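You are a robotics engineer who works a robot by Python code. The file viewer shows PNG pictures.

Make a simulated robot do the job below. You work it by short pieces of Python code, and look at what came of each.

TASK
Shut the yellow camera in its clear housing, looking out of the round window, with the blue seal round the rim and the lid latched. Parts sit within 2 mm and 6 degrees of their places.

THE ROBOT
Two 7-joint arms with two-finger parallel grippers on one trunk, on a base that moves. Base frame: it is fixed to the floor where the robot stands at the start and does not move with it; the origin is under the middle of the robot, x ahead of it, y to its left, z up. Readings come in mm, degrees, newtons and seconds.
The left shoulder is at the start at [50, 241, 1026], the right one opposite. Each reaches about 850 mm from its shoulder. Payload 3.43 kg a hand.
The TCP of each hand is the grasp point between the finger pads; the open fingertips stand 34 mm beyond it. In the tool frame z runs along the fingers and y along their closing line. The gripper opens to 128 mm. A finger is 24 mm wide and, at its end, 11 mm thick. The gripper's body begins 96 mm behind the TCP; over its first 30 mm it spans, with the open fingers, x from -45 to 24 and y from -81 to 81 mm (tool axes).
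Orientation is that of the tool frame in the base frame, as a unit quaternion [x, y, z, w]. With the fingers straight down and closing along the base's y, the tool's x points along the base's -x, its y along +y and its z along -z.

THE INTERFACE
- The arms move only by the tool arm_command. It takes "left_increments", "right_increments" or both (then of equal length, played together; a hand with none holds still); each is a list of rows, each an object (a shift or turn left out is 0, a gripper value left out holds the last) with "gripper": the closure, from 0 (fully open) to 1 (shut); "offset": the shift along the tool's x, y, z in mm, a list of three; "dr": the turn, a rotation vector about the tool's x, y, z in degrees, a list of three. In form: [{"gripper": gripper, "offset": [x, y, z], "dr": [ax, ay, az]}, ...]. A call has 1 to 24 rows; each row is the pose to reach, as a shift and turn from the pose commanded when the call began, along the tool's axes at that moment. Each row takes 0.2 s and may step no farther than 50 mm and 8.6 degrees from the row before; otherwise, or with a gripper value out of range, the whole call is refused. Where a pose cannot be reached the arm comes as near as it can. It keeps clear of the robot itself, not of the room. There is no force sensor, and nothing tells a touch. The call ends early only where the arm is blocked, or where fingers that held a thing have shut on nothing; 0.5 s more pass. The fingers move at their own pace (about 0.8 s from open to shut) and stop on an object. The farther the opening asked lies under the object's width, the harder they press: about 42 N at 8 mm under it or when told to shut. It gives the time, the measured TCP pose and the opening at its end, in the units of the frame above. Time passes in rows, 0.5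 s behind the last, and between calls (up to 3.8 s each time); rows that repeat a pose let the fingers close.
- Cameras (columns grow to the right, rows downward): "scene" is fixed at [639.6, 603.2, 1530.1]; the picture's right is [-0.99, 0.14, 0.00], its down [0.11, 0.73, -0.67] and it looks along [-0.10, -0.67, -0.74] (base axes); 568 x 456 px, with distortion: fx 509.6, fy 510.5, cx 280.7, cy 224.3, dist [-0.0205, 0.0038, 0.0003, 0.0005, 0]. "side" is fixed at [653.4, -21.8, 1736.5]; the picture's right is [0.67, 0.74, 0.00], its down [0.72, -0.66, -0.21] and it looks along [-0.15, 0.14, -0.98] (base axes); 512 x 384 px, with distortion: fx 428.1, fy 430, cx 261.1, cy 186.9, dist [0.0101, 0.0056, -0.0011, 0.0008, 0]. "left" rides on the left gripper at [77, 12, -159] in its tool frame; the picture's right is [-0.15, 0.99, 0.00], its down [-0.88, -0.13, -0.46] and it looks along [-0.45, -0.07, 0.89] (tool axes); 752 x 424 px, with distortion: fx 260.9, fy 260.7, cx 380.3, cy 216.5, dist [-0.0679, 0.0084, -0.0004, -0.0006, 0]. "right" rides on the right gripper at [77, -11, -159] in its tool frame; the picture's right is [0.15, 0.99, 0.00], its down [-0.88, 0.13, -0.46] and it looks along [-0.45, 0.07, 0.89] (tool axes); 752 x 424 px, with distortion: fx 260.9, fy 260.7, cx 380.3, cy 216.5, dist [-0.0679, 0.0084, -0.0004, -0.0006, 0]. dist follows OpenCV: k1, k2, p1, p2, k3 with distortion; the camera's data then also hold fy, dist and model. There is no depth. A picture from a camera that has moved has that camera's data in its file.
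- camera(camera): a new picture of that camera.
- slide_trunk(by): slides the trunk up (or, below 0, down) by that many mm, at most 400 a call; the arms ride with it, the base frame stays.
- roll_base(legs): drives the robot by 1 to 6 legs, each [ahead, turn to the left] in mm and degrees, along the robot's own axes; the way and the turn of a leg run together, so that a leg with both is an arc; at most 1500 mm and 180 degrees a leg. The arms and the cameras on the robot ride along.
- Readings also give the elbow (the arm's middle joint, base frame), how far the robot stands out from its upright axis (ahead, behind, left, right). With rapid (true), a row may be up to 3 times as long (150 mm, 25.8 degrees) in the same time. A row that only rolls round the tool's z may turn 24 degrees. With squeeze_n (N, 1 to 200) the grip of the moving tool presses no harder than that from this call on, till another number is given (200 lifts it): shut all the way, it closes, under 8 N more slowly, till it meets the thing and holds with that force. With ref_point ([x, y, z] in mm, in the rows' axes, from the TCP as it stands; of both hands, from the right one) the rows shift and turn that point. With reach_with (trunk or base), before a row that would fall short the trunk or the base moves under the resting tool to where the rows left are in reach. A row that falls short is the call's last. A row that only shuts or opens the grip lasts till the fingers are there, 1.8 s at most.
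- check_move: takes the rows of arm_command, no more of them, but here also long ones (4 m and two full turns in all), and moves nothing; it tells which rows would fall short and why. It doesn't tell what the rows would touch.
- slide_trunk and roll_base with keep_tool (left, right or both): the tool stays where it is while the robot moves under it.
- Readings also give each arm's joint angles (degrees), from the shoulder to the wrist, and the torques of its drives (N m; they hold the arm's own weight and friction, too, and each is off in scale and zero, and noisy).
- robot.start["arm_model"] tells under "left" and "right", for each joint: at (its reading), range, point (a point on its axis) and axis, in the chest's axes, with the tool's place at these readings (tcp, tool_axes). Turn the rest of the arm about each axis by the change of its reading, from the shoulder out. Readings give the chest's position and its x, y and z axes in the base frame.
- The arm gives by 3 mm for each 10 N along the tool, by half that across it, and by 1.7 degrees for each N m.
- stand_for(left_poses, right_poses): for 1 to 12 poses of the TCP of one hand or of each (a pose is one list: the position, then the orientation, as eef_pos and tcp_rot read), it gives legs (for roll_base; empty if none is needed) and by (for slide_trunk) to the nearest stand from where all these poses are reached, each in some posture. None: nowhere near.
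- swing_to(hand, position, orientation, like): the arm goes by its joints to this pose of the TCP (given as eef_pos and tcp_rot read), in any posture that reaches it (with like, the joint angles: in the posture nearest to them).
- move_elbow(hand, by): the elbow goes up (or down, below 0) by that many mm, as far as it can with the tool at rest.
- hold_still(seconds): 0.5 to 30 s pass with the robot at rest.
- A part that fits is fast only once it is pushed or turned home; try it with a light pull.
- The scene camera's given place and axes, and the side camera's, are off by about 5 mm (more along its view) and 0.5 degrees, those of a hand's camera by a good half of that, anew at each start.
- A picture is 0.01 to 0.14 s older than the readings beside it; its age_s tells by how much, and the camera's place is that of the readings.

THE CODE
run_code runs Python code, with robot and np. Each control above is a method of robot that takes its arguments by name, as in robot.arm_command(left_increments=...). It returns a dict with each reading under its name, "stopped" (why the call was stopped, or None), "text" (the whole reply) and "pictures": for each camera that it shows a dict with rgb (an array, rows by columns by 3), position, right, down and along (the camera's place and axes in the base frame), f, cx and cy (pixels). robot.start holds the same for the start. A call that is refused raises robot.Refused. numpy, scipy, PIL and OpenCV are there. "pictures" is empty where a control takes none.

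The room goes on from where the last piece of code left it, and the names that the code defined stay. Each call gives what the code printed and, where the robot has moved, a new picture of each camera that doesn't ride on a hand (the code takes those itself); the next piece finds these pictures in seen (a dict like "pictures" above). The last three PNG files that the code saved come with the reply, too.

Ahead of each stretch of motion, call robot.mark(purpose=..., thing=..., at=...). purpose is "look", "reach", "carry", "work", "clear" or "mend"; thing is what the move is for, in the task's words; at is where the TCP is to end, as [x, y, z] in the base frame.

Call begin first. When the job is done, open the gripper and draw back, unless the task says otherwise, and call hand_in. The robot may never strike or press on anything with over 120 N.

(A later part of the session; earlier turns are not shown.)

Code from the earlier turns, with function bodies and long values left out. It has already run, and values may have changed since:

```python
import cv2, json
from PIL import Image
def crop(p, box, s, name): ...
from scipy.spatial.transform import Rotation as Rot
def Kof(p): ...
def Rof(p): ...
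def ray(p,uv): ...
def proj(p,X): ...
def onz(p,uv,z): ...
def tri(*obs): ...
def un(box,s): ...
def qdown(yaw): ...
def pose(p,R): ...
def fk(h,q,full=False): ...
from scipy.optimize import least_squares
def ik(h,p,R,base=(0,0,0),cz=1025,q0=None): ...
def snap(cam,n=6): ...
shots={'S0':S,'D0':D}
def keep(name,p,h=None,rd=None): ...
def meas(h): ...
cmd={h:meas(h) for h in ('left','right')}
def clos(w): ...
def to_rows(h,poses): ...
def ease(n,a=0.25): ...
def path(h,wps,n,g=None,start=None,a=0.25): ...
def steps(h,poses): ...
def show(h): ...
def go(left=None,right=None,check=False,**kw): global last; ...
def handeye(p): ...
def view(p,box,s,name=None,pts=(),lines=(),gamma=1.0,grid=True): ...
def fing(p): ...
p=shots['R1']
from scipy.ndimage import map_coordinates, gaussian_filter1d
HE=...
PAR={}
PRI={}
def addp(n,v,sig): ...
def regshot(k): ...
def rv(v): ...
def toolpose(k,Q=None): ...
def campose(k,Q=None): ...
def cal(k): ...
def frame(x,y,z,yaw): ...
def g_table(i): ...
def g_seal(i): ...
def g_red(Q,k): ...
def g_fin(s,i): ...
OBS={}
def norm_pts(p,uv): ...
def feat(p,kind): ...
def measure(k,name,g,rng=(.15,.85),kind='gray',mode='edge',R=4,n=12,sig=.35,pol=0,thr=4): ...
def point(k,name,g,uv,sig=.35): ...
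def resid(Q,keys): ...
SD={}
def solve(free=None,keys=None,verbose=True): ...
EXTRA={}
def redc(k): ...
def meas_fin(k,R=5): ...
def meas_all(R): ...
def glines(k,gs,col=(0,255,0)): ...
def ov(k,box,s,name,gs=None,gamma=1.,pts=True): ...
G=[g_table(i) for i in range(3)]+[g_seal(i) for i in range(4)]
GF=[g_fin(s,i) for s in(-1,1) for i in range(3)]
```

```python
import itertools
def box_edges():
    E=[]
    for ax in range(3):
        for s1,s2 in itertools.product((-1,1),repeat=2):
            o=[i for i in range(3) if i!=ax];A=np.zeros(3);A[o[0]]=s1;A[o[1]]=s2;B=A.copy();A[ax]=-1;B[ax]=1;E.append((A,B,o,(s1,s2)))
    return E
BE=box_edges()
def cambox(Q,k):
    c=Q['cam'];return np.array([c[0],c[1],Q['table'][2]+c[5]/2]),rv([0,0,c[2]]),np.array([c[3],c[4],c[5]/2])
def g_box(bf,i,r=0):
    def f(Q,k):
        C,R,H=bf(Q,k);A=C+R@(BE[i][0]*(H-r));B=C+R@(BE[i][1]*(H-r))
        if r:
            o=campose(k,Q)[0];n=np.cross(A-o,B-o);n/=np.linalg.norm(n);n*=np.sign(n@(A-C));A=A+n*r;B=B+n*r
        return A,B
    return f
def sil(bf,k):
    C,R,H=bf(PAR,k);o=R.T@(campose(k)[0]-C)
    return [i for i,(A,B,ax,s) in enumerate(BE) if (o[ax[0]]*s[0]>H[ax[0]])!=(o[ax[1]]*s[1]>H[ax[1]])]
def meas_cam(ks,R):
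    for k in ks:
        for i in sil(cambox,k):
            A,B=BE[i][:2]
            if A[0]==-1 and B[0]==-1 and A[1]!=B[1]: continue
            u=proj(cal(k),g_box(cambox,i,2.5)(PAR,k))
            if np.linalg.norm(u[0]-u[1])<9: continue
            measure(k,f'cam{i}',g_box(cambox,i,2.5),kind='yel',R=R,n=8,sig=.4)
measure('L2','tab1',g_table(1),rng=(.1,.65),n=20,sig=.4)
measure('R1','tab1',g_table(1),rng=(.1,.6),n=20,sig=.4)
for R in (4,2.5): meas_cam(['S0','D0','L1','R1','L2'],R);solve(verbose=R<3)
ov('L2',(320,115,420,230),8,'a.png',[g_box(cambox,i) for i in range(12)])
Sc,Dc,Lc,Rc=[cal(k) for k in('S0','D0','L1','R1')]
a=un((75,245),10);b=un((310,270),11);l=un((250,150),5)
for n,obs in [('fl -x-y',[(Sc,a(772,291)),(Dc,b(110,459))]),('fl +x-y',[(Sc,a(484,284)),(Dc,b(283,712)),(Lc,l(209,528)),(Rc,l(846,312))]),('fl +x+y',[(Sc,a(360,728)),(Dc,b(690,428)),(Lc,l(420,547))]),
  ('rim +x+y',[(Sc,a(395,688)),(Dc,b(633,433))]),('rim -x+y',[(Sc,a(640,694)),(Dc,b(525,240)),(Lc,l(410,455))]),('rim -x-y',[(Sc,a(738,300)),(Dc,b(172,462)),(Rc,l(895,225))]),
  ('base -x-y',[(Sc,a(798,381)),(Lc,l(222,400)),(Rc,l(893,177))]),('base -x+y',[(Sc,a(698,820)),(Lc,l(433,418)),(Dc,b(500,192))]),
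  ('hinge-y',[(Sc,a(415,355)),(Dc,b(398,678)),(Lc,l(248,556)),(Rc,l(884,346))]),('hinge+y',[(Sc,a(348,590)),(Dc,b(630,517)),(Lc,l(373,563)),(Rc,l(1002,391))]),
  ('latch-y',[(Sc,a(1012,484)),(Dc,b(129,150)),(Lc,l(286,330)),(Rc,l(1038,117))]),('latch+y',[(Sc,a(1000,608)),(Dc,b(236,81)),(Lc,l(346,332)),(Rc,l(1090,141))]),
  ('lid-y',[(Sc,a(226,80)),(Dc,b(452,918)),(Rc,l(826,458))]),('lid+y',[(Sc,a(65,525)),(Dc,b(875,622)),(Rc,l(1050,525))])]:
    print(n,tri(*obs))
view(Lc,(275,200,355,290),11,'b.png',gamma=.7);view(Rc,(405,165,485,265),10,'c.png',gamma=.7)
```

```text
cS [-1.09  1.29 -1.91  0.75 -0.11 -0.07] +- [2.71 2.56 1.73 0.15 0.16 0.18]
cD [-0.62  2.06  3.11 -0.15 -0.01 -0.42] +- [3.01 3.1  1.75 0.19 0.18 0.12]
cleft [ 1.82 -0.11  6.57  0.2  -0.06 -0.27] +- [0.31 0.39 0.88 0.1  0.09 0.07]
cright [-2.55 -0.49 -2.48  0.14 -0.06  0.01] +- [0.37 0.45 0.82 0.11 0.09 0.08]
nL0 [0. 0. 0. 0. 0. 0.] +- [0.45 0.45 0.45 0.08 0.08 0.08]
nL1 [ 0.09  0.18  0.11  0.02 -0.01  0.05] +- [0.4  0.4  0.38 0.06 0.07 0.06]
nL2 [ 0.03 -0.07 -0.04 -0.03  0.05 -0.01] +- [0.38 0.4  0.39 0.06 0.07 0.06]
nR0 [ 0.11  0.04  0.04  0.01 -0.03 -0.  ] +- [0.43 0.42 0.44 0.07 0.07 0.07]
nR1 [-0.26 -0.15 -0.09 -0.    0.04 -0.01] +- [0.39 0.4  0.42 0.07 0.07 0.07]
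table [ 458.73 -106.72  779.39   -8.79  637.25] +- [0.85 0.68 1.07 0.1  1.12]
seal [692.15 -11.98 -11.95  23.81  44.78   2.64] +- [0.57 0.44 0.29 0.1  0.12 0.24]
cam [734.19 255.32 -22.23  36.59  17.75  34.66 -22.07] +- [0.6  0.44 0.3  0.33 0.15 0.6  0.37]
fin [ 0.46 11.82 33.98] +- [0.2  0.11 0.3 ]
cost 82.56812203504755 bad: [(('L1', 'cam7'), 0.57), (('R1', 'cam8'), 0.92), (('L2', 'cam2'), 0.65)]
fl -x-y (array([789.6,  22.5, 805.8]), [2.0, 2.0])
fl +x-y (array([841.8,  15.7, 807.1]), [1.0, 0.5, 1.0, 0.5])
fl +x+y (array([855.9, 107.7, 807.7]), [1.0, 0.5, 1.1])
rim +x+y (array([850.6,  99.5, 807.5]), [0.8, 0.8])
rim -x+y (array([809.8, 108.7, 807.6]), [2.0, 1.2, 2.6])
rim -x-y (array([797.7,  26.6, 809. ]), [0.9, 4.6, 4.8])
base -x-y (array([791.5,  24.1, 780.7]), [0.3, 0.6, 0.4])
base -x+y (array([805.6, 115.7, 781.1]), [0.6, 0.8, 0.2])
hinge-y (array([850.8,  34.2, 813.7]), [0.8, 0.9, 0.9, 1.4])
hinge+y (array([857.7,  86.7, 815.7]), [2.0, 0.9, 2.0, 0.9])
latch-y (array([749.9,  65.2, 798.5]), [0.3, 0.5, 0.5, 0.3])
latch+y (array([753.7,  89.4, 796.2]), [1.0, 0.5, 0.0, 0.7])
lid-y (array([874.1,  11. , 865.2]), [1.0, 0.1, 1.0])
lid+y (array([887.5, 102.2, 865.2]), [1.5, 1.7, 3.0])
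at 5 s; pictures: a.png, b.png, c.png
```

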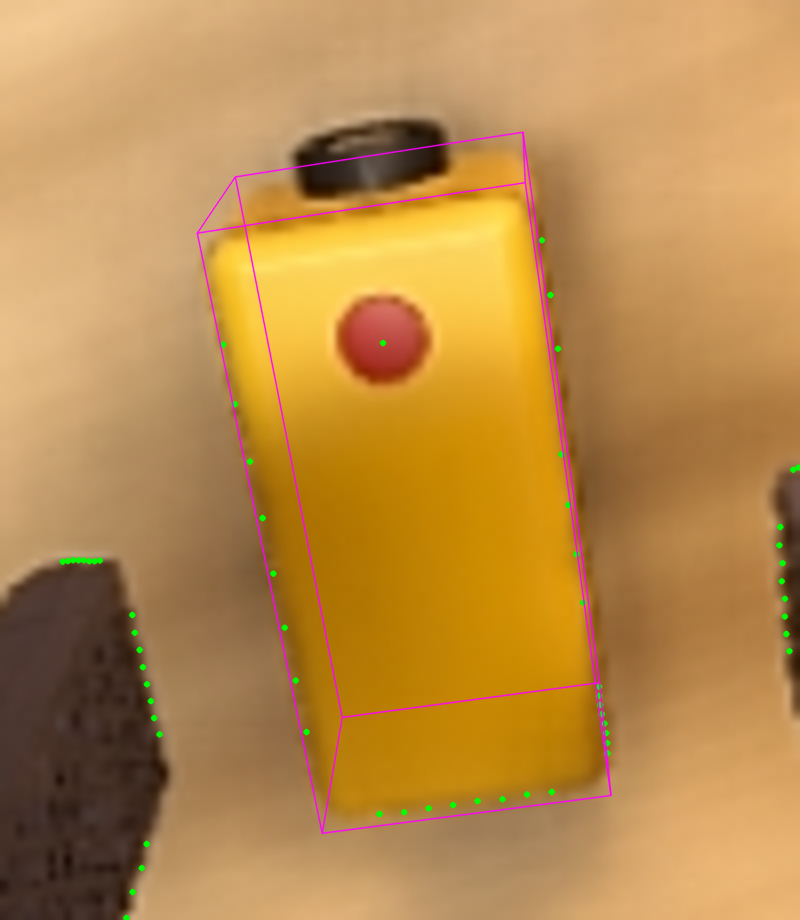

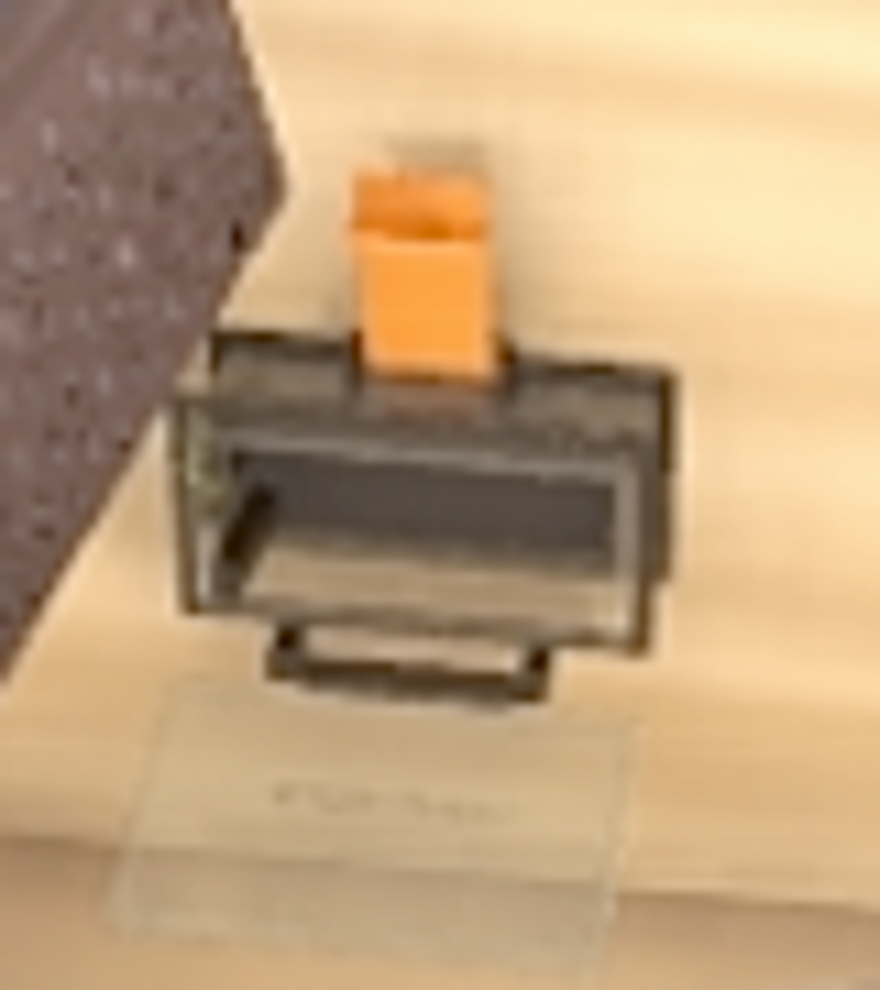

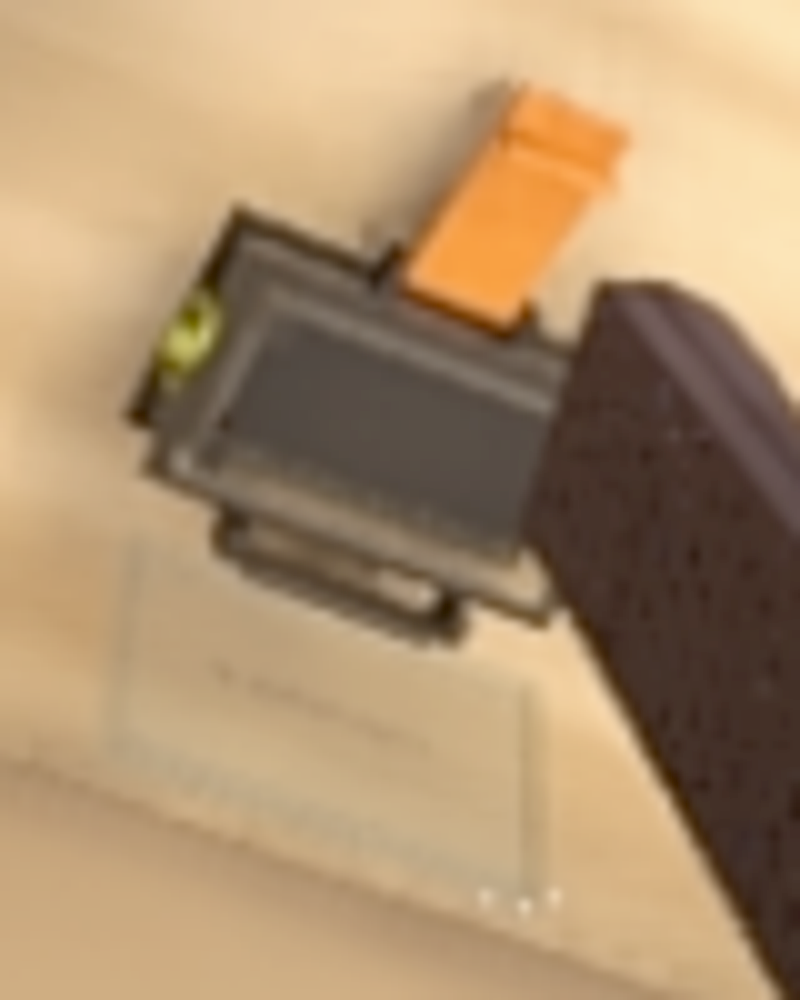

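```python
def sync(k):
    T,A=toolpose(k);cmd[shots[k]['hand']]=(T,Rot.from_matrix(A))
sync('L2')
tgt=(np.array([733.9,255.4,839.0]),qdown(-22.3))
ps=path('left',[tgt],4,g=50)+[(tgt[0],tgt[1],0)]
robot.mark(purpose='reach',thing='yellow camera',at=tgt[0].tolist())
r=go(left=ps,squeeze_n=22)
p=keep('L3',snap('left'),'left');regshot('L3');print(p['tcp_c'])
ov('L3',(290,110,470,270),6,'a.png',[g_box(cambox,i) for i in range(12)]+GF)
```

```text
left steps (5, np.float64(15.6), np.float64(0.2))
left pos [735.6 253.6 850. ] cmd [733.9 255.4 839. ] rot err [ 0.   -0.58 -0.07] w 0.3 q [108.8, 42.4, -104.1, 99.8, 103.0, -86.1, 27.9] tau [6.57, -0.8, 0.14, 0.15, -0.12, -0.45, -0.04]
t 8.4 stopped None chest [284.9, 11.9, 1025.1]
[736.55 252.93 850.47]
at 8 s; pictures: scene, side, a.png
```

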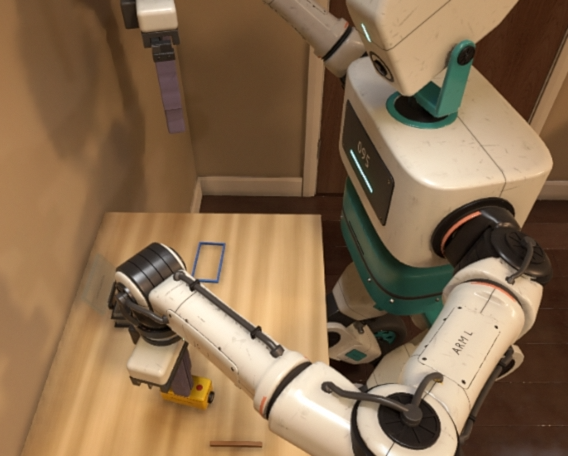

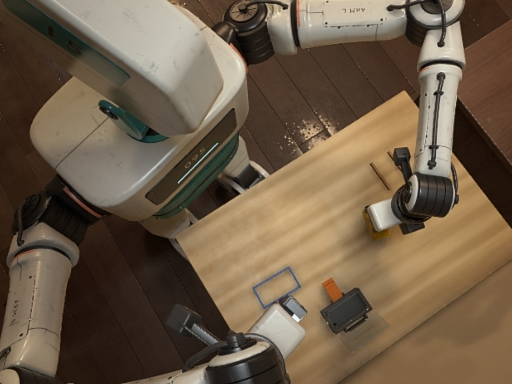

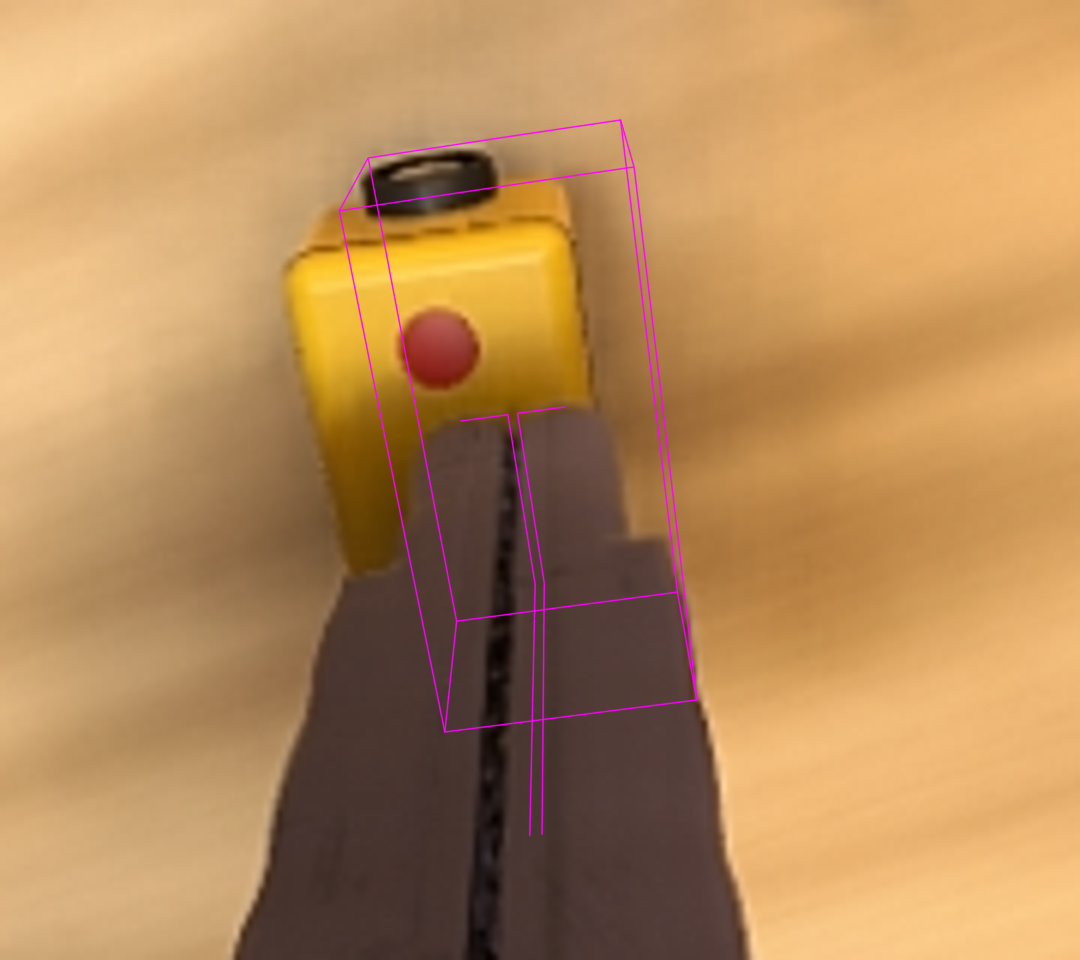

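```python
print(r['text'])
up=(np.array([737.0,248.0,860.0]),qdown(-22.3))
robot.mark(purpose='mend',thing='yellow camera',at=up[0].tolist())
ps=[(np.array([733.9,255.4,848]),up[1],None),(np.array([734.5,254,856]),up[1],None),(up[0],up[1],None),(up[0],up[1],60)]
r=go(left=ps)
p=keep('L4',snap('left'),'left');regshot('L4');print(p['tcp_c'])
keep('S4',snap('scene'));keep('R4',snap('right'),'right');regshot('R4')
ov('L4',(290,110,470,270),6,'a.png',[g_box(cambox,i) for i in range(12)]+GF)
ov('L4',(0,0,752,330),2,'b.png',G+GF)
```

```text
time: 8.4
left_eef_pos: [735.6, 253.6, 850.0]
left_tcp_rot: [0.194, 0.981, 0.001, 0.005]
left_grip_width: 0.3
left_joint angles: [108.8, 42.4, -104.1, 99.8, 103.0, -86.1, 27.9]
left_joint torques: [6.57, -0.8, 0.14, 0.15, -0.12, -0.45, -0.04]
left_elbow: [529.8, 470.2, 1099.7]
right_eef_pos: [713.7, -91.3, 1110.5]
right_tcp_rot: [-0.043, 0.999, 0.001, 0.001]
right_grip_width: 128.0
right_joint angles: [129.9, 26.6, -88.0, 78.1, -56.7, 115.2, -120.2]
right_joint torques: [12.07, -1.81, 5.27, -2.99, 0.02, 0.18, 0.17]
right_elbow: [588.2, -322.9, 1211.0]
left joints allow a turn about the tool's z of: [200.0, -150.0]
trunk travel left (down, up): [-197.0, 204.0]
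robot x, y, heading: [285.2, 14.4, 5.1]
stands out: [519.0, 280.0, 503.0, 426.0]
chest position: [284.9, 11.9, 1025.1]
chest axes: [[0.9961, 0.0879, 0.0014], [-0.0879, 0.9961, 0.0008], [-0.0013, -0.0009, 1.0]]
left steps (4, np.float64(9.0), np.float64(0.0))
left pos [740.5 244.5 859.3] cmd [737. 248. 860.] rot err [ 0.05 -0.36 -0.07] w 60.4 q [109.2, 40.8, -103.1, 98.5, 104.0, -87.6, 28.3] tau [16.35, -1.35, 9.27, -2.63, 0.04, -0.21, 0.02]
t 10.0 stopped None chest [287.4, 13.1, 1025.1]
[738.31 245.13 859.53]
at 10 s; pictures: scene, side, a.png, b.png
```

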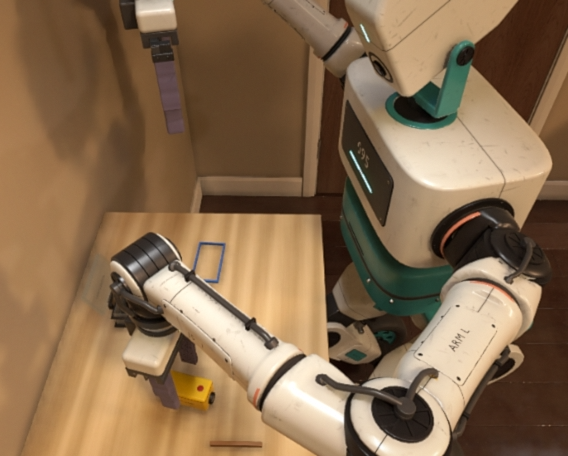

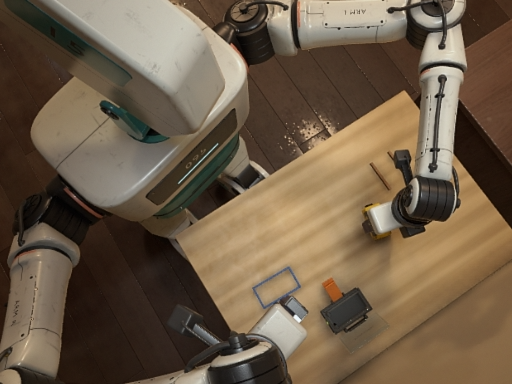

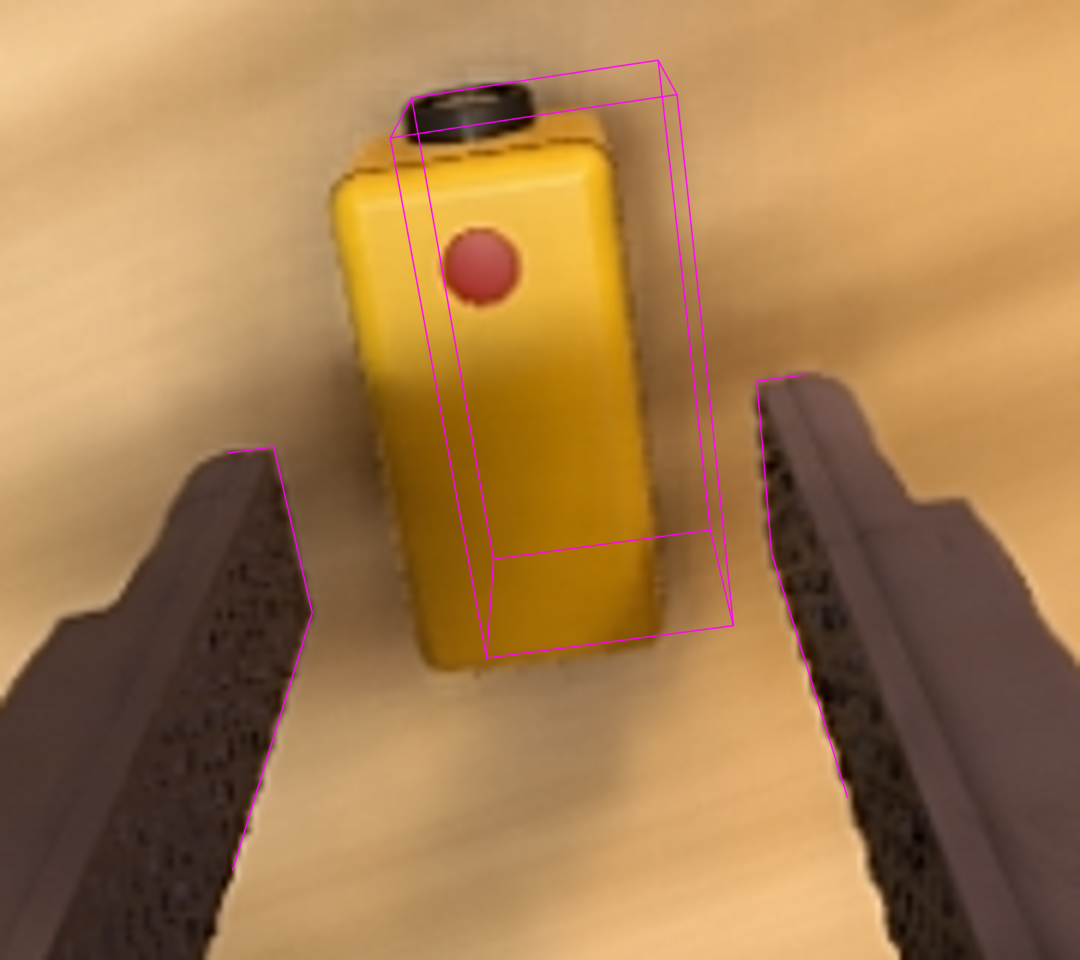

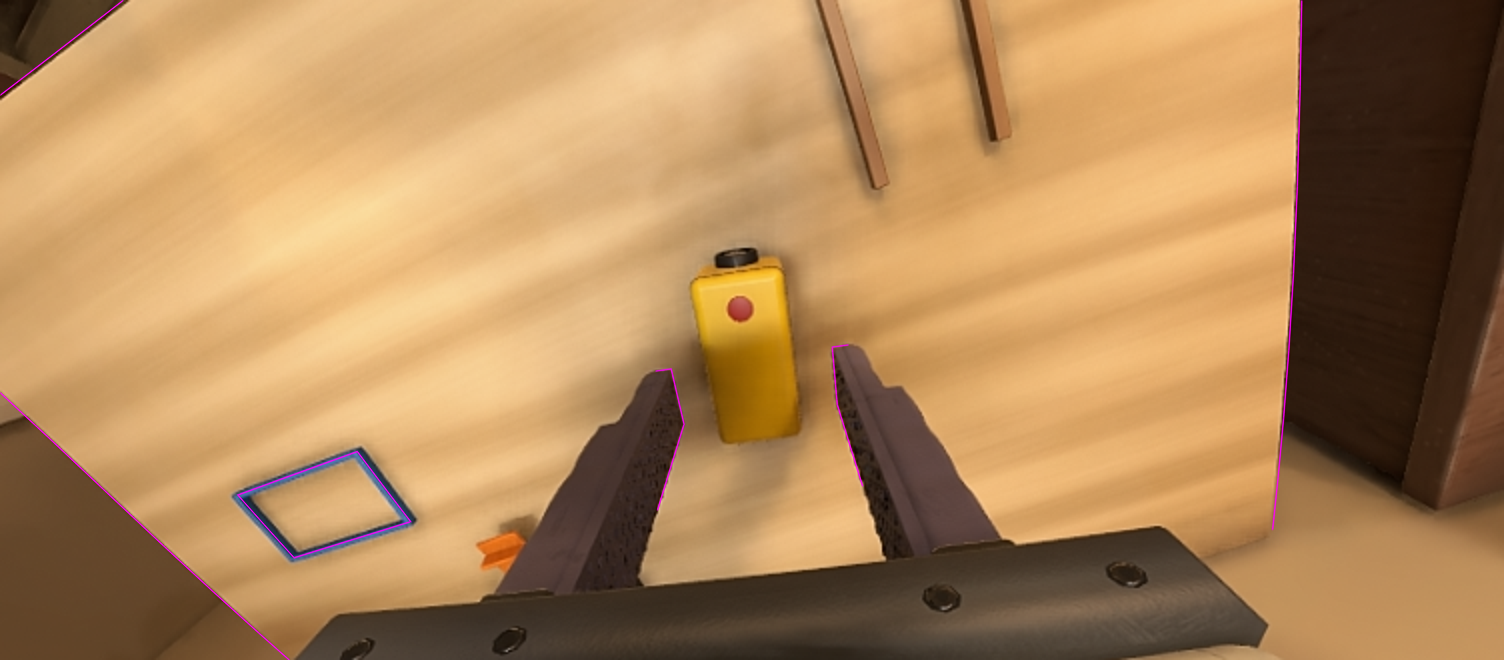

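```python
T,A=toolpose('L2');A=Rot.from_matrix(A);R0=qdown(-22.7)
cmd['left']=(np.array([736,260,885.])+R0.apply(A.inv().apply(cmd['left'][0]-T)),R0*A.inv()*cmd['left'][1])
print(cmd['left'][0],(cmd['left'][1]*qdown(0).inv()).as_rotvec(degrees=True))
addp('cam2',[735,247,-22.3],[20,20,10])
early={'S0','D0','L0','L1','L2','R0','R1'}
def cambox(Q,k):
    c=Q['cam'];H=np.array([c[3],c[4],c[5]/2])
    q=c if k in early else Q['cam2']
    return np.array([q[0],q[1],Q['table'][2]+c[5]/2]),rv([0,0,q[2]]),H
def g_red(Q,k):
    C,R,H=cambox(Q,k);return (C+R@[Q['cam'][6],0,H[2]+.5],)
for k in ['L3','L4','S4','R4']: point(k,'red',g_red,redc(k),.25)
for k in ['L3','L4']:
    for i in range(4): measure(k,f'seal{i}',g_seal(i),kind='blue',mode='ridge',R=6,sig=.3,rng=(.2,.8))
    for i,rg in [(0,(.05,.4)),(1,(.1,.65)),(2,(.4,.9))]: measure(k,f'tab{i}',g_table(i),rng=rg,R=4,n=20,sig=.4)
meas_fin('L4',3)
solve(['cam2','nL3','nL4','nR4'],verbose=False)
meas_cam(['L4','R4'],3)
for k in ['L2','L4']:
    i=[i for i,e in enumerate(BE) if e[0][0]==e[1][0]==-1 and e[0][2]==e[1][2]==1][0]
    measure(k,'camfront',g_box(cambox,i,2.5),R=2.5,n=8,sig=.5)
solve()
ov('L4',(290,110,470,270),6,'a.png',[g_box(cambox,i) for i in range(12)]+GF)
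print(toolpose('L4')[0],toolpose('L3')[0])
```

```text
[738.71 245.75 858.26] [  0.24  -0.27 -22.33]
cS [-1.89  1.95 -0.86  0.79 -0.09 -0.04] +- [2.62 2.46 1.62 0.14 0.15 0.17]
cD [-0.66  2.01  3.57 -0.18  0.   -0.39] +- [3.   3.09 1.68 0.18 0.18 0.12]
cleft [ 2.   -0.39  6.57  0.12 -0.11 -0.28] +- [0.25 0.31 0.8  0.08 0.07 0.06]
cright [-2.39 -0.74 -2.52  0.07 -0.1   0.02] +- [0.34 0.41 0.72 0.09 0.08 0.07]
nL0 [0. 0. 0. 0. 0. 0.] +- [0.45 0.45 0.45 0.08 0.08 0.08]
nL1 [ 0.13  0.14 -0.03  0.02 -0.01  0.03] +- [0.39 0.39 0.36 0.06 0.07 0.06]
nL2 [ 0.38 -0.41 -0.07 -0.    0.02 -0.03] +- [0.3  0.31 0.27 0.05 0.06 0.06]
nR0 [ 0.05  0.06  0.01  0.01 -0.01  0.  ] +- [0.42 0.41 0.43 0.07 0.07 0.07]
nR1 [-0.34 -0.12 -0.14 -0.01  0.05  0.01] +- [0.38 0.39 0.42 0.06 0.07 0.07]
table [ 459.35 -106.7   779.48   -8.8   636.74] +- [0.71 0.63 0.89 0.09 0.94]
seal [692.41 -12.15 -11.94  23.82  44.82   2.84] +- [0.45 0.39 0.24 0.08 0.1  0.21]
cam [733.99 255.27 -22.15  36.83  17.65  34.8  -21.31] +- [0.41 0.32 0.29 0.14 0.12 0.51 0.17]
fin [ 0.46 11.81 33.97] +- [0.16 0.1  0.3 ]
nL3 [-0.66  0.21 -0.3  -0.12 -0.01  0.11] +- [0.29 0.29 0.27 0.05 0.06 0.06]
nL4 [ 0.21  0.2   0.44  0.06  0.05 -0.07] +- [0.28 0.29 0.27 0.05 0.06 0.06]
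nR4 [ 0.19 -0.08  0.12  0.01 -0.04 -0.04] +- [0.4  0.42 0.43 0.06 0.07 0.07]
cam2 [733.19 245.88 -22.32] +- [0.4  0.33 0.41]
cost 146.4321388574727 bad: [(('D0', 'cam7'), 0.7), (('L1', 'cam7'), 0.73), (('R1', 'cam8'), 1.02), (('L2', 'cam2'), 0.67), (('R4', 'cam6'), 0.59), (('R4', 'cam8'), 1.2)]
[739.62 245.01 859.86] [735.42 253.48 849.93]
at 10 s; pictures: a.png
```

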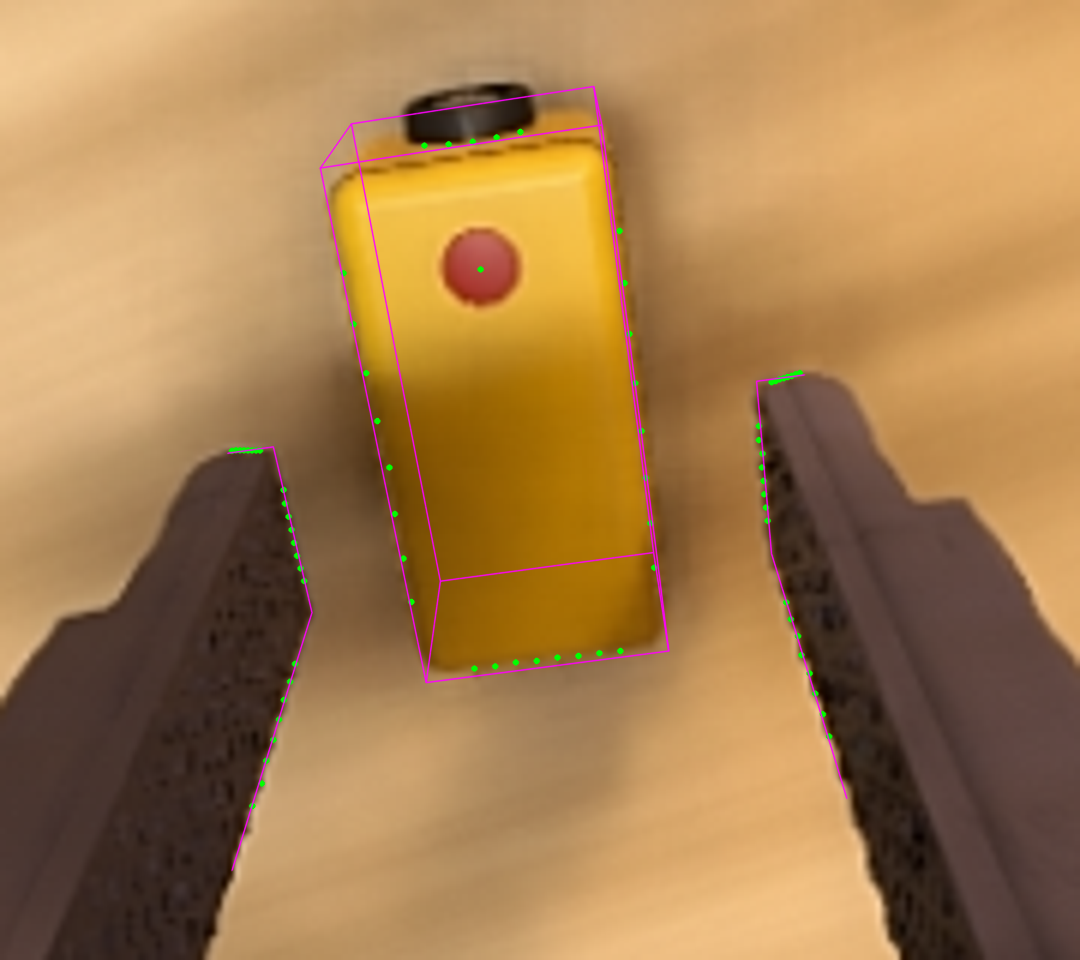

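```python
for k in ['L2','L4']: OBS.pop((k,'camfront'),None)
tgt=(np.array([733.2,245.8,838.5]),qdown(-22.3))
robot.mark(purpose='reach',thing='yellow camera',at=tgt[0].tolist())
r=go(left=path('left',[tgt],3))
if np.linalg.norm(meas('left')[0]-[733.5,246,840])<3.5:
    r=go(left=[(tgt[0],tgt[1],0)],squeeze_n=22)
p=keep('L5',snap('left'),'left');regshot('L5');print(p['tcp_c'])
ov('L5',(290,110,470,270),6,'a.png',[g_box(cambox,i) for i in range(12)]+GF)
```

```text
left steps (3, np.float64(8.4), np.float64(0.1))
left pos [732.7 245.6 839.9] cmd [733.2 245.8 838.5] rot err [ 0.05 -0.36 -0.07] w 60.4 q [107.5, 42.0, -103.8, 101.1, 102.1, -85.6, 29.6] tau [15.63, -0.97, 9.57, -1.59, -0.06, 0.07, -0.05]
t 11.0 stopped None chest [287.4, 13.2, 1025.1]
left steps (1, np.float64(0.0), np.float64(0.0))
left pos [732.6 245.6 839.9] cmd [733.2 245.8 838.5] rot err [ 0.07 -0.25 -0.07] w 35.5 q [107.4, 41.9, -103.7, 100.9, 102.1, -85.8, 29.6] tau [15.51, -0.86, 9.17, -1.74, 0.04, -0.04, -0.1]
t 12.5 stopped None chest [287.4, 13.2, 1025.1]
[730.94 246.98 839.8 ]
at 13 s; pictures: scene, side, a.png
```

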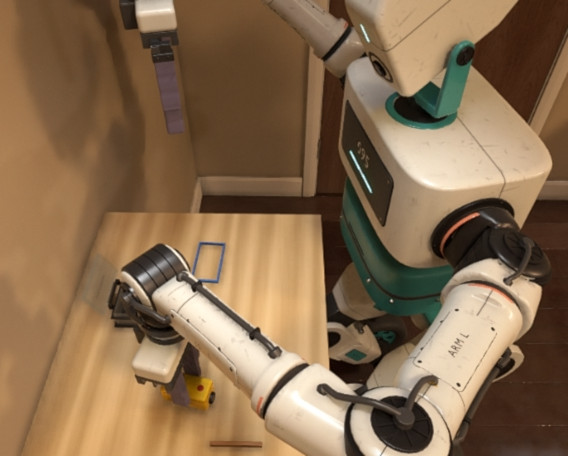

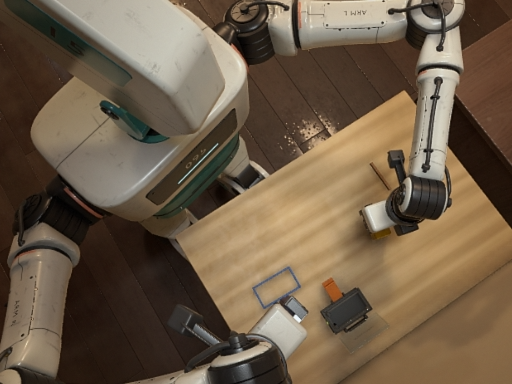

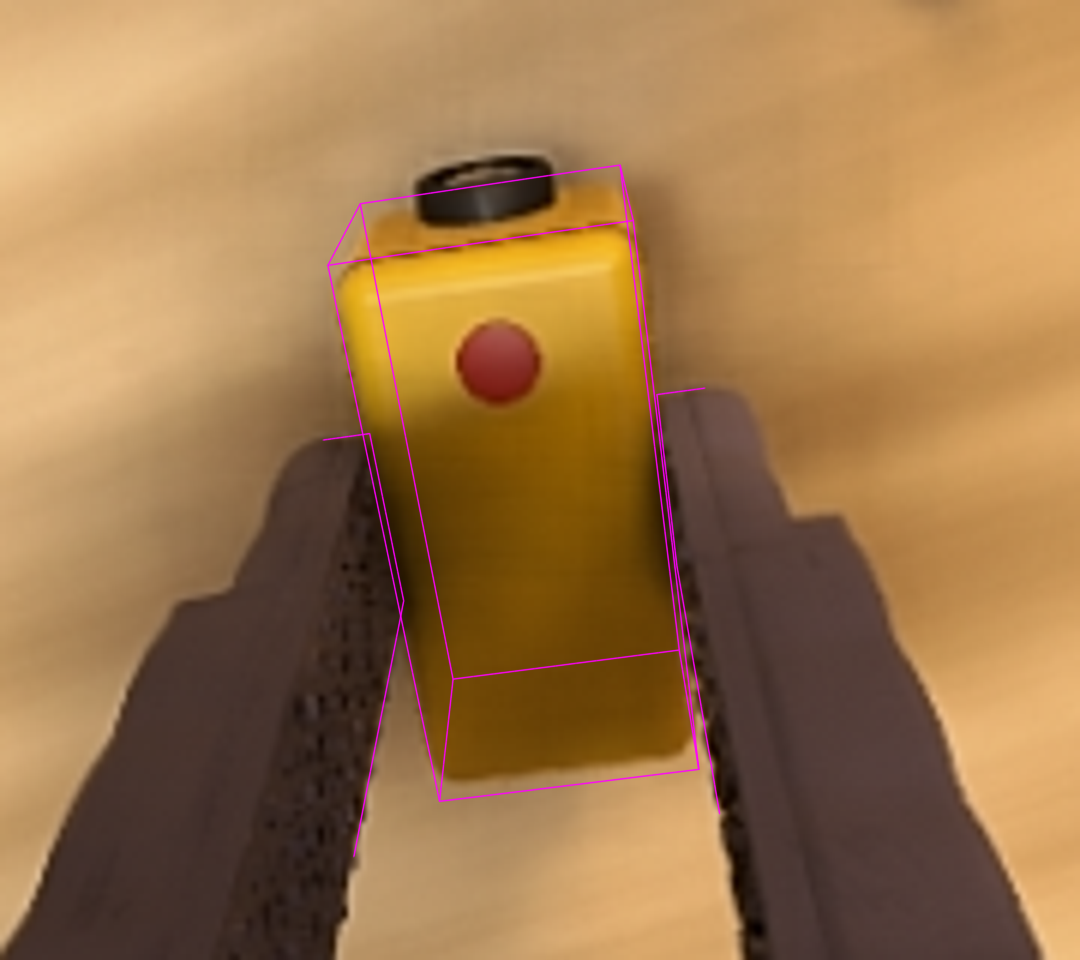

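```python
ps=path('left',[([737,241,866],qdown(-19)),([829,152,890],qdown(81.2))],16,a=.2)
go(left=ps,check=True)
robot.mark(purpose='carry',thing='yellow camera',at=[823,66,847])
r=go(left=ps)
p=keep('L6',snap('left'),'left');regshot('L6');print(p['tcp_c'])
Image.fromarray(p['rgb']).save('a.png');view(p,(280,10,480,170),7,'b.png',gamma=.6)
```

```text
left steps (16, np.float64(18.0), np.float64(8.2))
every row is in reach
left steps (16, np.float64(18.0), np.float64(8.2))
left pos [829.5 153.  890.1] cmd [829. 152. 890.] rot err [-0.07  0.09  0.04] w 35.5 q [111.6, 14.7, -108.4, 66.1, 114.2, -87.5, 123.6] tau [19.22, 0.51, 8.68, -3.08, -0.04, 0.16, -0.08]
t 16.1 stopped None chest [287.5, 13.1, 1024.7]
[829.18 153.04 891.57]
at 16 s; pictures: scene, side, a.png, b.png
```

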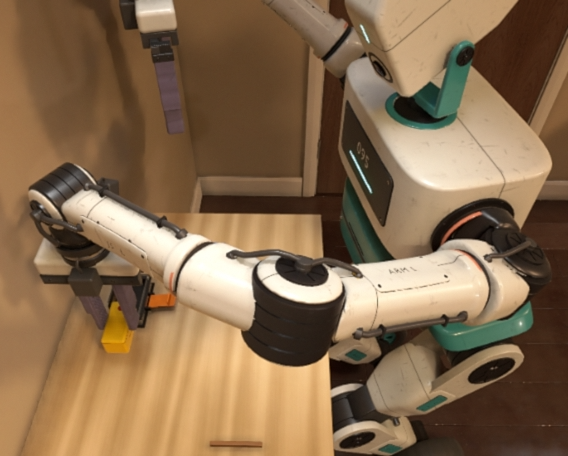

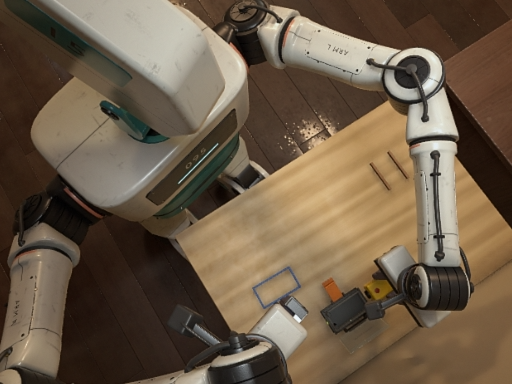

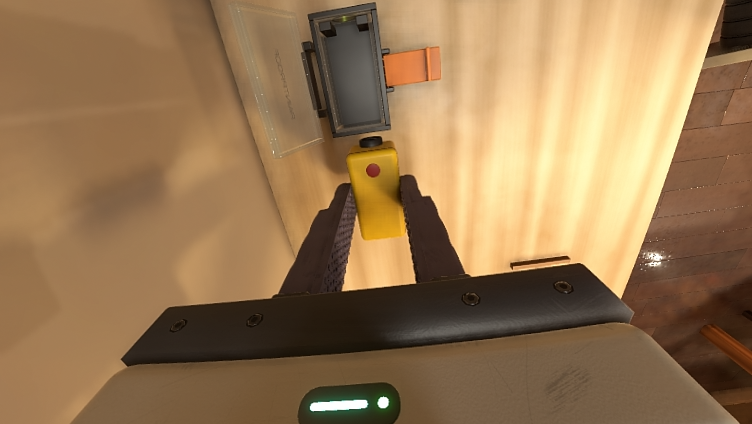

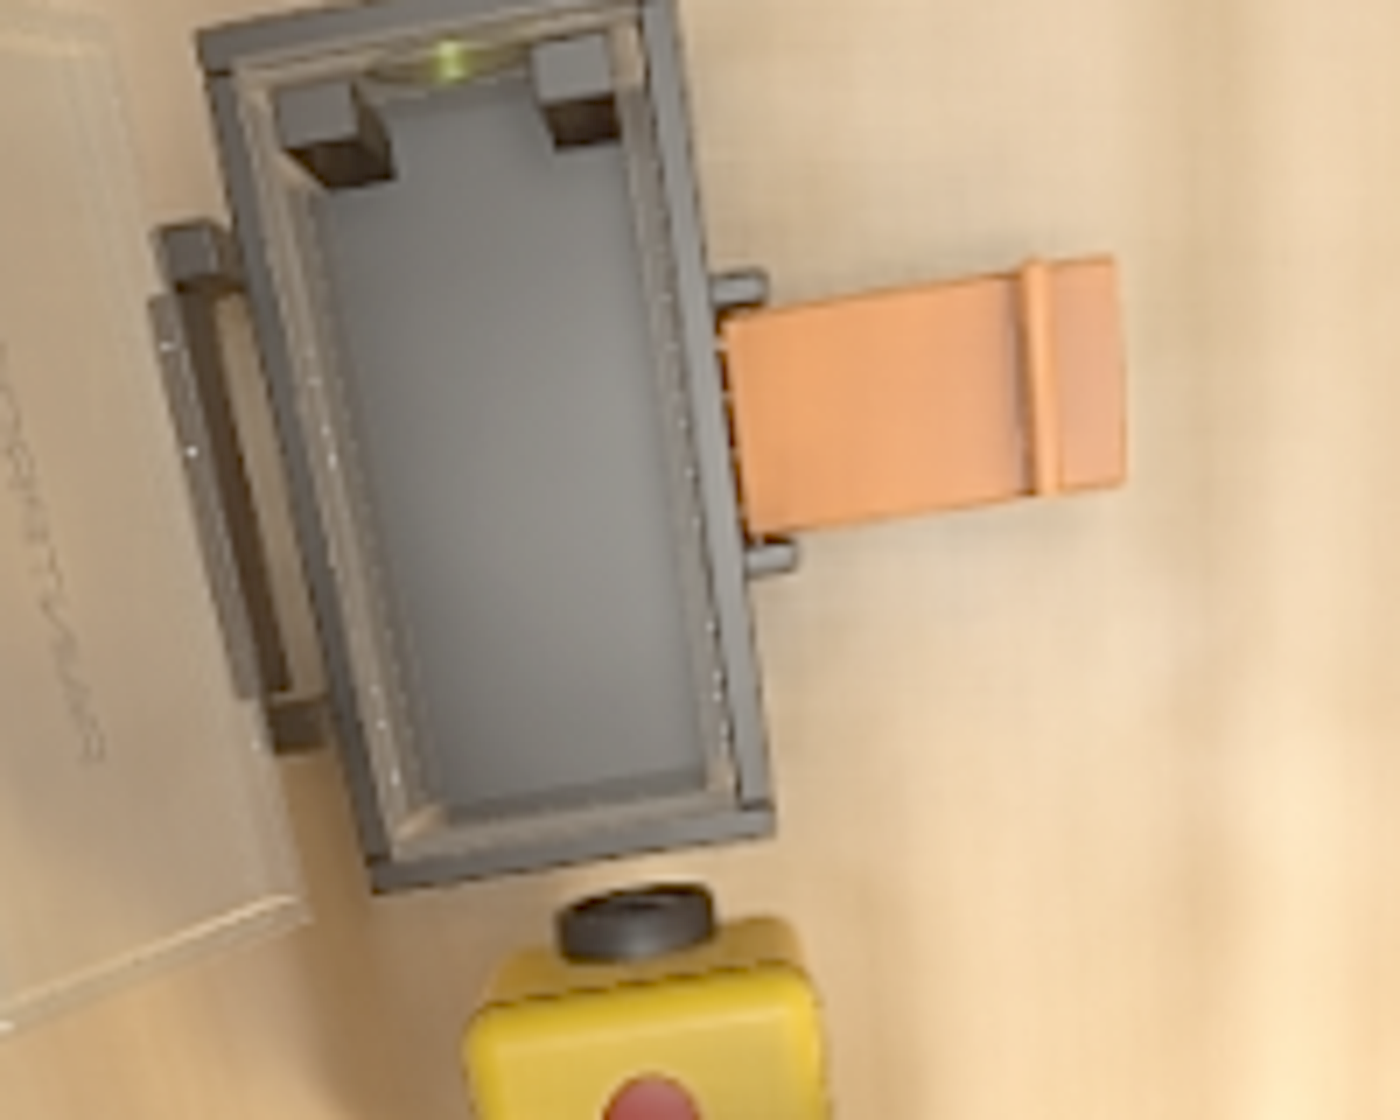

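```python
keep('D6',snap('side'));keep('S6',snap('scene'));keep('R6',snap('right'),'right');regshot('R6')
addp('hou',[822.8,65.5,-8.7],[20,20,5]);addp('hdim',[26.5,47,27.5,3,3],[3,3,5,.7,.7])
def hpose(Q,k): return Q['hou']
def HF(Q=None,k=None):
    Q=Q or PAR;h=hpose(Q,k);return frame(h[0],h[1],Q['table'][2],h[2])
def flange(Q,k):
    d=Q['hdim'];return HF(Q,k)(0,0,d[2]-d[3]/2),rv([0,0,hpose(Q,k)[2]]),np.array([d[0],d[1],d[3]/2])
def hbase(Q,k):
    d=Q['hdim'];return HF(Q,k)(0,0,d[4]/2),rv([0,0,hpose(Q,k)[2]]),np.array([d[0],d[1],d[4]/2])
def side_edge(bf,k,side):
    ax={'x':0,'y':1}[side[1]];s=1 if side[0]=='+' else -1
    return [i for i in sil(bf,k) if BE[i][0][ax]==BE[i][1][ax]==s and BE[i][0][2]==BE[i][1][2]][0]
def meas_h(k,spec,R=3,sig=.35):
    for bf,side,rngs in spec:
        i=side_edge(bf,k,side)
        for j,rg in enumerate(rngs): measure(k,f'{bf.__name__}{side}{j}',g_box(bf,i),rng=rg,R=R,n=8,sig=sig*np.sqrt(len(rngs)))
full=[(.1,.9)];ends=[(.03,.15),(.85,.97)];ends2=[(.04,.28),(.72,.96)]
for i,rg in [(0,(.3,.95))]: measure('L6',f'tab{i}',g_table(i),rng=rg,R=4,n=20,sig=.4)
for R in (4,2.5):
    meas_h('L6',[(flange,'+y',full),(flange,'-y',[(.3,.95)]),(flange,'-x',ends2),(flange,'+x',ends)],R,.25)
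    meas_h('S0',[(flange,'-y',full),(hbase,'+y',full),(flange,'+x',ends),(hbase,'-x',[(.65,.95)]),(flange,'-x',[(.02,.17)])],R)
    meas_h('D0',[(flange,'+y',full),(flange,'+x',ends),(hbase,'-x',ends2),(hbase,'-y',[(.05,.3),(.7,.95)])],R)
    meas_h('L1',[(hbase,'-x',[(.05,.28),(.68,.95)]),(hbase,'+y',full),(flange,'+x',ends),(flange,'-y',[(.3,.9)])],2)
    meas_h('R1',[(hbase,'-x',[(.05,.3)]),(hbase,'-y',[(.05,.35)]),(flange,'+x',ends)],2)
    solve(['hou','hdim','nL6'],verbose=False)
solve()
def ortho(k,z,xr,yr,s,name,gamma=.6,F=None,step=5):
    p=cal(k);F=F or HF(PAR,k)
    xs=np.arange(xr[0],xr[1],1/s);ys=np.arange(yr[1],yr[0],-1/s);X,Y=np.meshgrid(xs,ys)
    o=F(0,0,z);ex=F(1,0,z)-o;ey=F(0,1,z)-o
    uv=proj(p,o+X.reshape(-1,1)*ex+Y.reshape(-1,1)*ey).reshape(*X.shape,2).astype(np.float32)
    im=cv2.remap(p['rgb'],uv[...,0],uv[...,1],cv2.INTER_CUBIC);im=(255*(im/255.)**gamma).astype(np.uint8)
    for x in range(int(np.ceil(xr[0]/step))*step,int(xr[1]),step):
        for y in range(int(np.ceil(yr[0]/step))*step,int(yr[1]),step):
            cv2.circle(im,(int(round((x-xr[0])*s)),int(round((yr[1]-y)*s))),1,(0,255,255) if x%10 or y%10 else (255,0,0),-1)
        if x%10==0: cv2.putText(im,str(x),(int((x-xr[0])*s)-10,12),0,.4,(0,0,255),1)
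    for y in range(int(np.ceil(yr[0]/10))*10,int(yr[1]),10): cv2.putText(im,str(y),(0,int((yr[1]-y)*s)+4),0,.4,(0,0,255),1)
    Image.fromarray(im).save(name)
ortho('L6',PAR['hdim'][2]+1,(-40,45),(-55,55),11,'a.png')
HG=[g_box(bf,i) for bf in(flange,hbase) for i in range(12)]
ov('S0',(95,260,185,335),13,'b.png',HG,gamma=.55,pts=False)
ov('R6',(405,165,485,265),10,'c.png',HG,gamma=.6,pts=False)
```

```text
cS [-3.73  2.29 -0.52  0.82  0.   -0.21] +- [2.23 2.29 1.49 0.13 0.13 0.14]
cD [-1.16  1.79  2.95 -0.18  0.06 -0.47] +- [2.97 2.98 1.64 0.18 0.18 0.11]
cleft [ 1.5  -0.4   5.53  0.08  0.05 -0.29] +- [0.21 0.29 0.72 0.07 0.06 0.06]
cright [-2.59 -0.93 -2.97  0.01 -0.05  0.03] +- [0.32 0.41 0.71 0.09 0.08 0.07]
nL0 [0. 0. 0. 0. 0. 0.] +- [0.45 0.45 0.45 0.08 0.08 0.08]
nL1 [ 0.15  0.03 -0.05 -0.   -0.02  0.04] +- [0.38 0.38 0.36 0.06 0.06 0.06]
nL2 [ 0.38 -0.16 -0.1  -0.03  0.03 -0.03] +- [0.28 0.3  0.27 0.05 0.06 0.06]
nR0 [ 0.05  0.1   0.01  0.01 -0.01  0.01] +- [0.42 0.41 0.43 0.07 0.07 0.07]
nR1 [-0.28  0.   -0.22  0.    0.04  0.01] +- [0.38 0.37 0.41 0.06 0.07 0.07]
table [ 459.88 -106.17  780.1    -8.73  636.94] +- [0.68 0.6  0.79 0.09 0.88]
seal [692.59 -11.62 -11.9   23.82  44.77   2.82] +- [0.4  0.34 0.23 0.08 0.1  0.21]
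cam [734.42 255.53 -22.14  36.24  17.65  34.95 -21.92] +- [0.39 0.29 0.29 0.24 0.12 0.47 0.27]
fin [ 0.64 11.84 33.97] +- [0.15 0.1  0.3 ]
nL3 [-0.55  0.37 -0.34 -0.14  0.    0.1 ] +- [0.27 0.28 0.26 0.05 0.06 0.06]
nL4 [ 0.28  0.36  0.4   0.04  0.07 -0.07] +- [0.27 0.28 0.26 0.05 0.06 0.06]
nR4 [ 0.2  -0.06  0.11  0.01 -0.04 -0.04] +- [0.4  0.42 0.43 0.06 0.07 0.07]
cam2 [733.58 245.98 -22.32] +- [0.41 0.33 0.41]
nL5 [0. 0. 0. 0. 0. 0.] +- [0.45 0.45 0.45 0.08 0.08 0.08]
nL6 [-0.28 -0.63  0.23  0.02  0.13  0.03] +- [0.33 0.35 0.38 0.07 0.07 0.07]
nR6 [0. 0. 0. 0. 0. 0.] +- [0.45 0.45 0.45 0.08 0.08 0.08]
hou [824.51  66.24  -9.02] +- [0.39 0.33 0.16]
hdim [26.11 47.04 27.82  2.54  3.  ] +- [0.14 0.2  0.79 0.66 0.7 ]
cost 173.9271395624178 bad: [(('R1', 'tab1'), 0.7), (('D0', 'cam7'), 0.72), (('L1', 'cam3'), 0.6), (('L1', 'cam7'), 0.77), (('R1', 'cam8'), 0.94), (('R1', 'cam11'), 0.58), (('L2', 'cam2'), 0.65), (('R4', 'cam8'), 0.96)]
at 16 s; pictures: a.png, b.png, c.png
```

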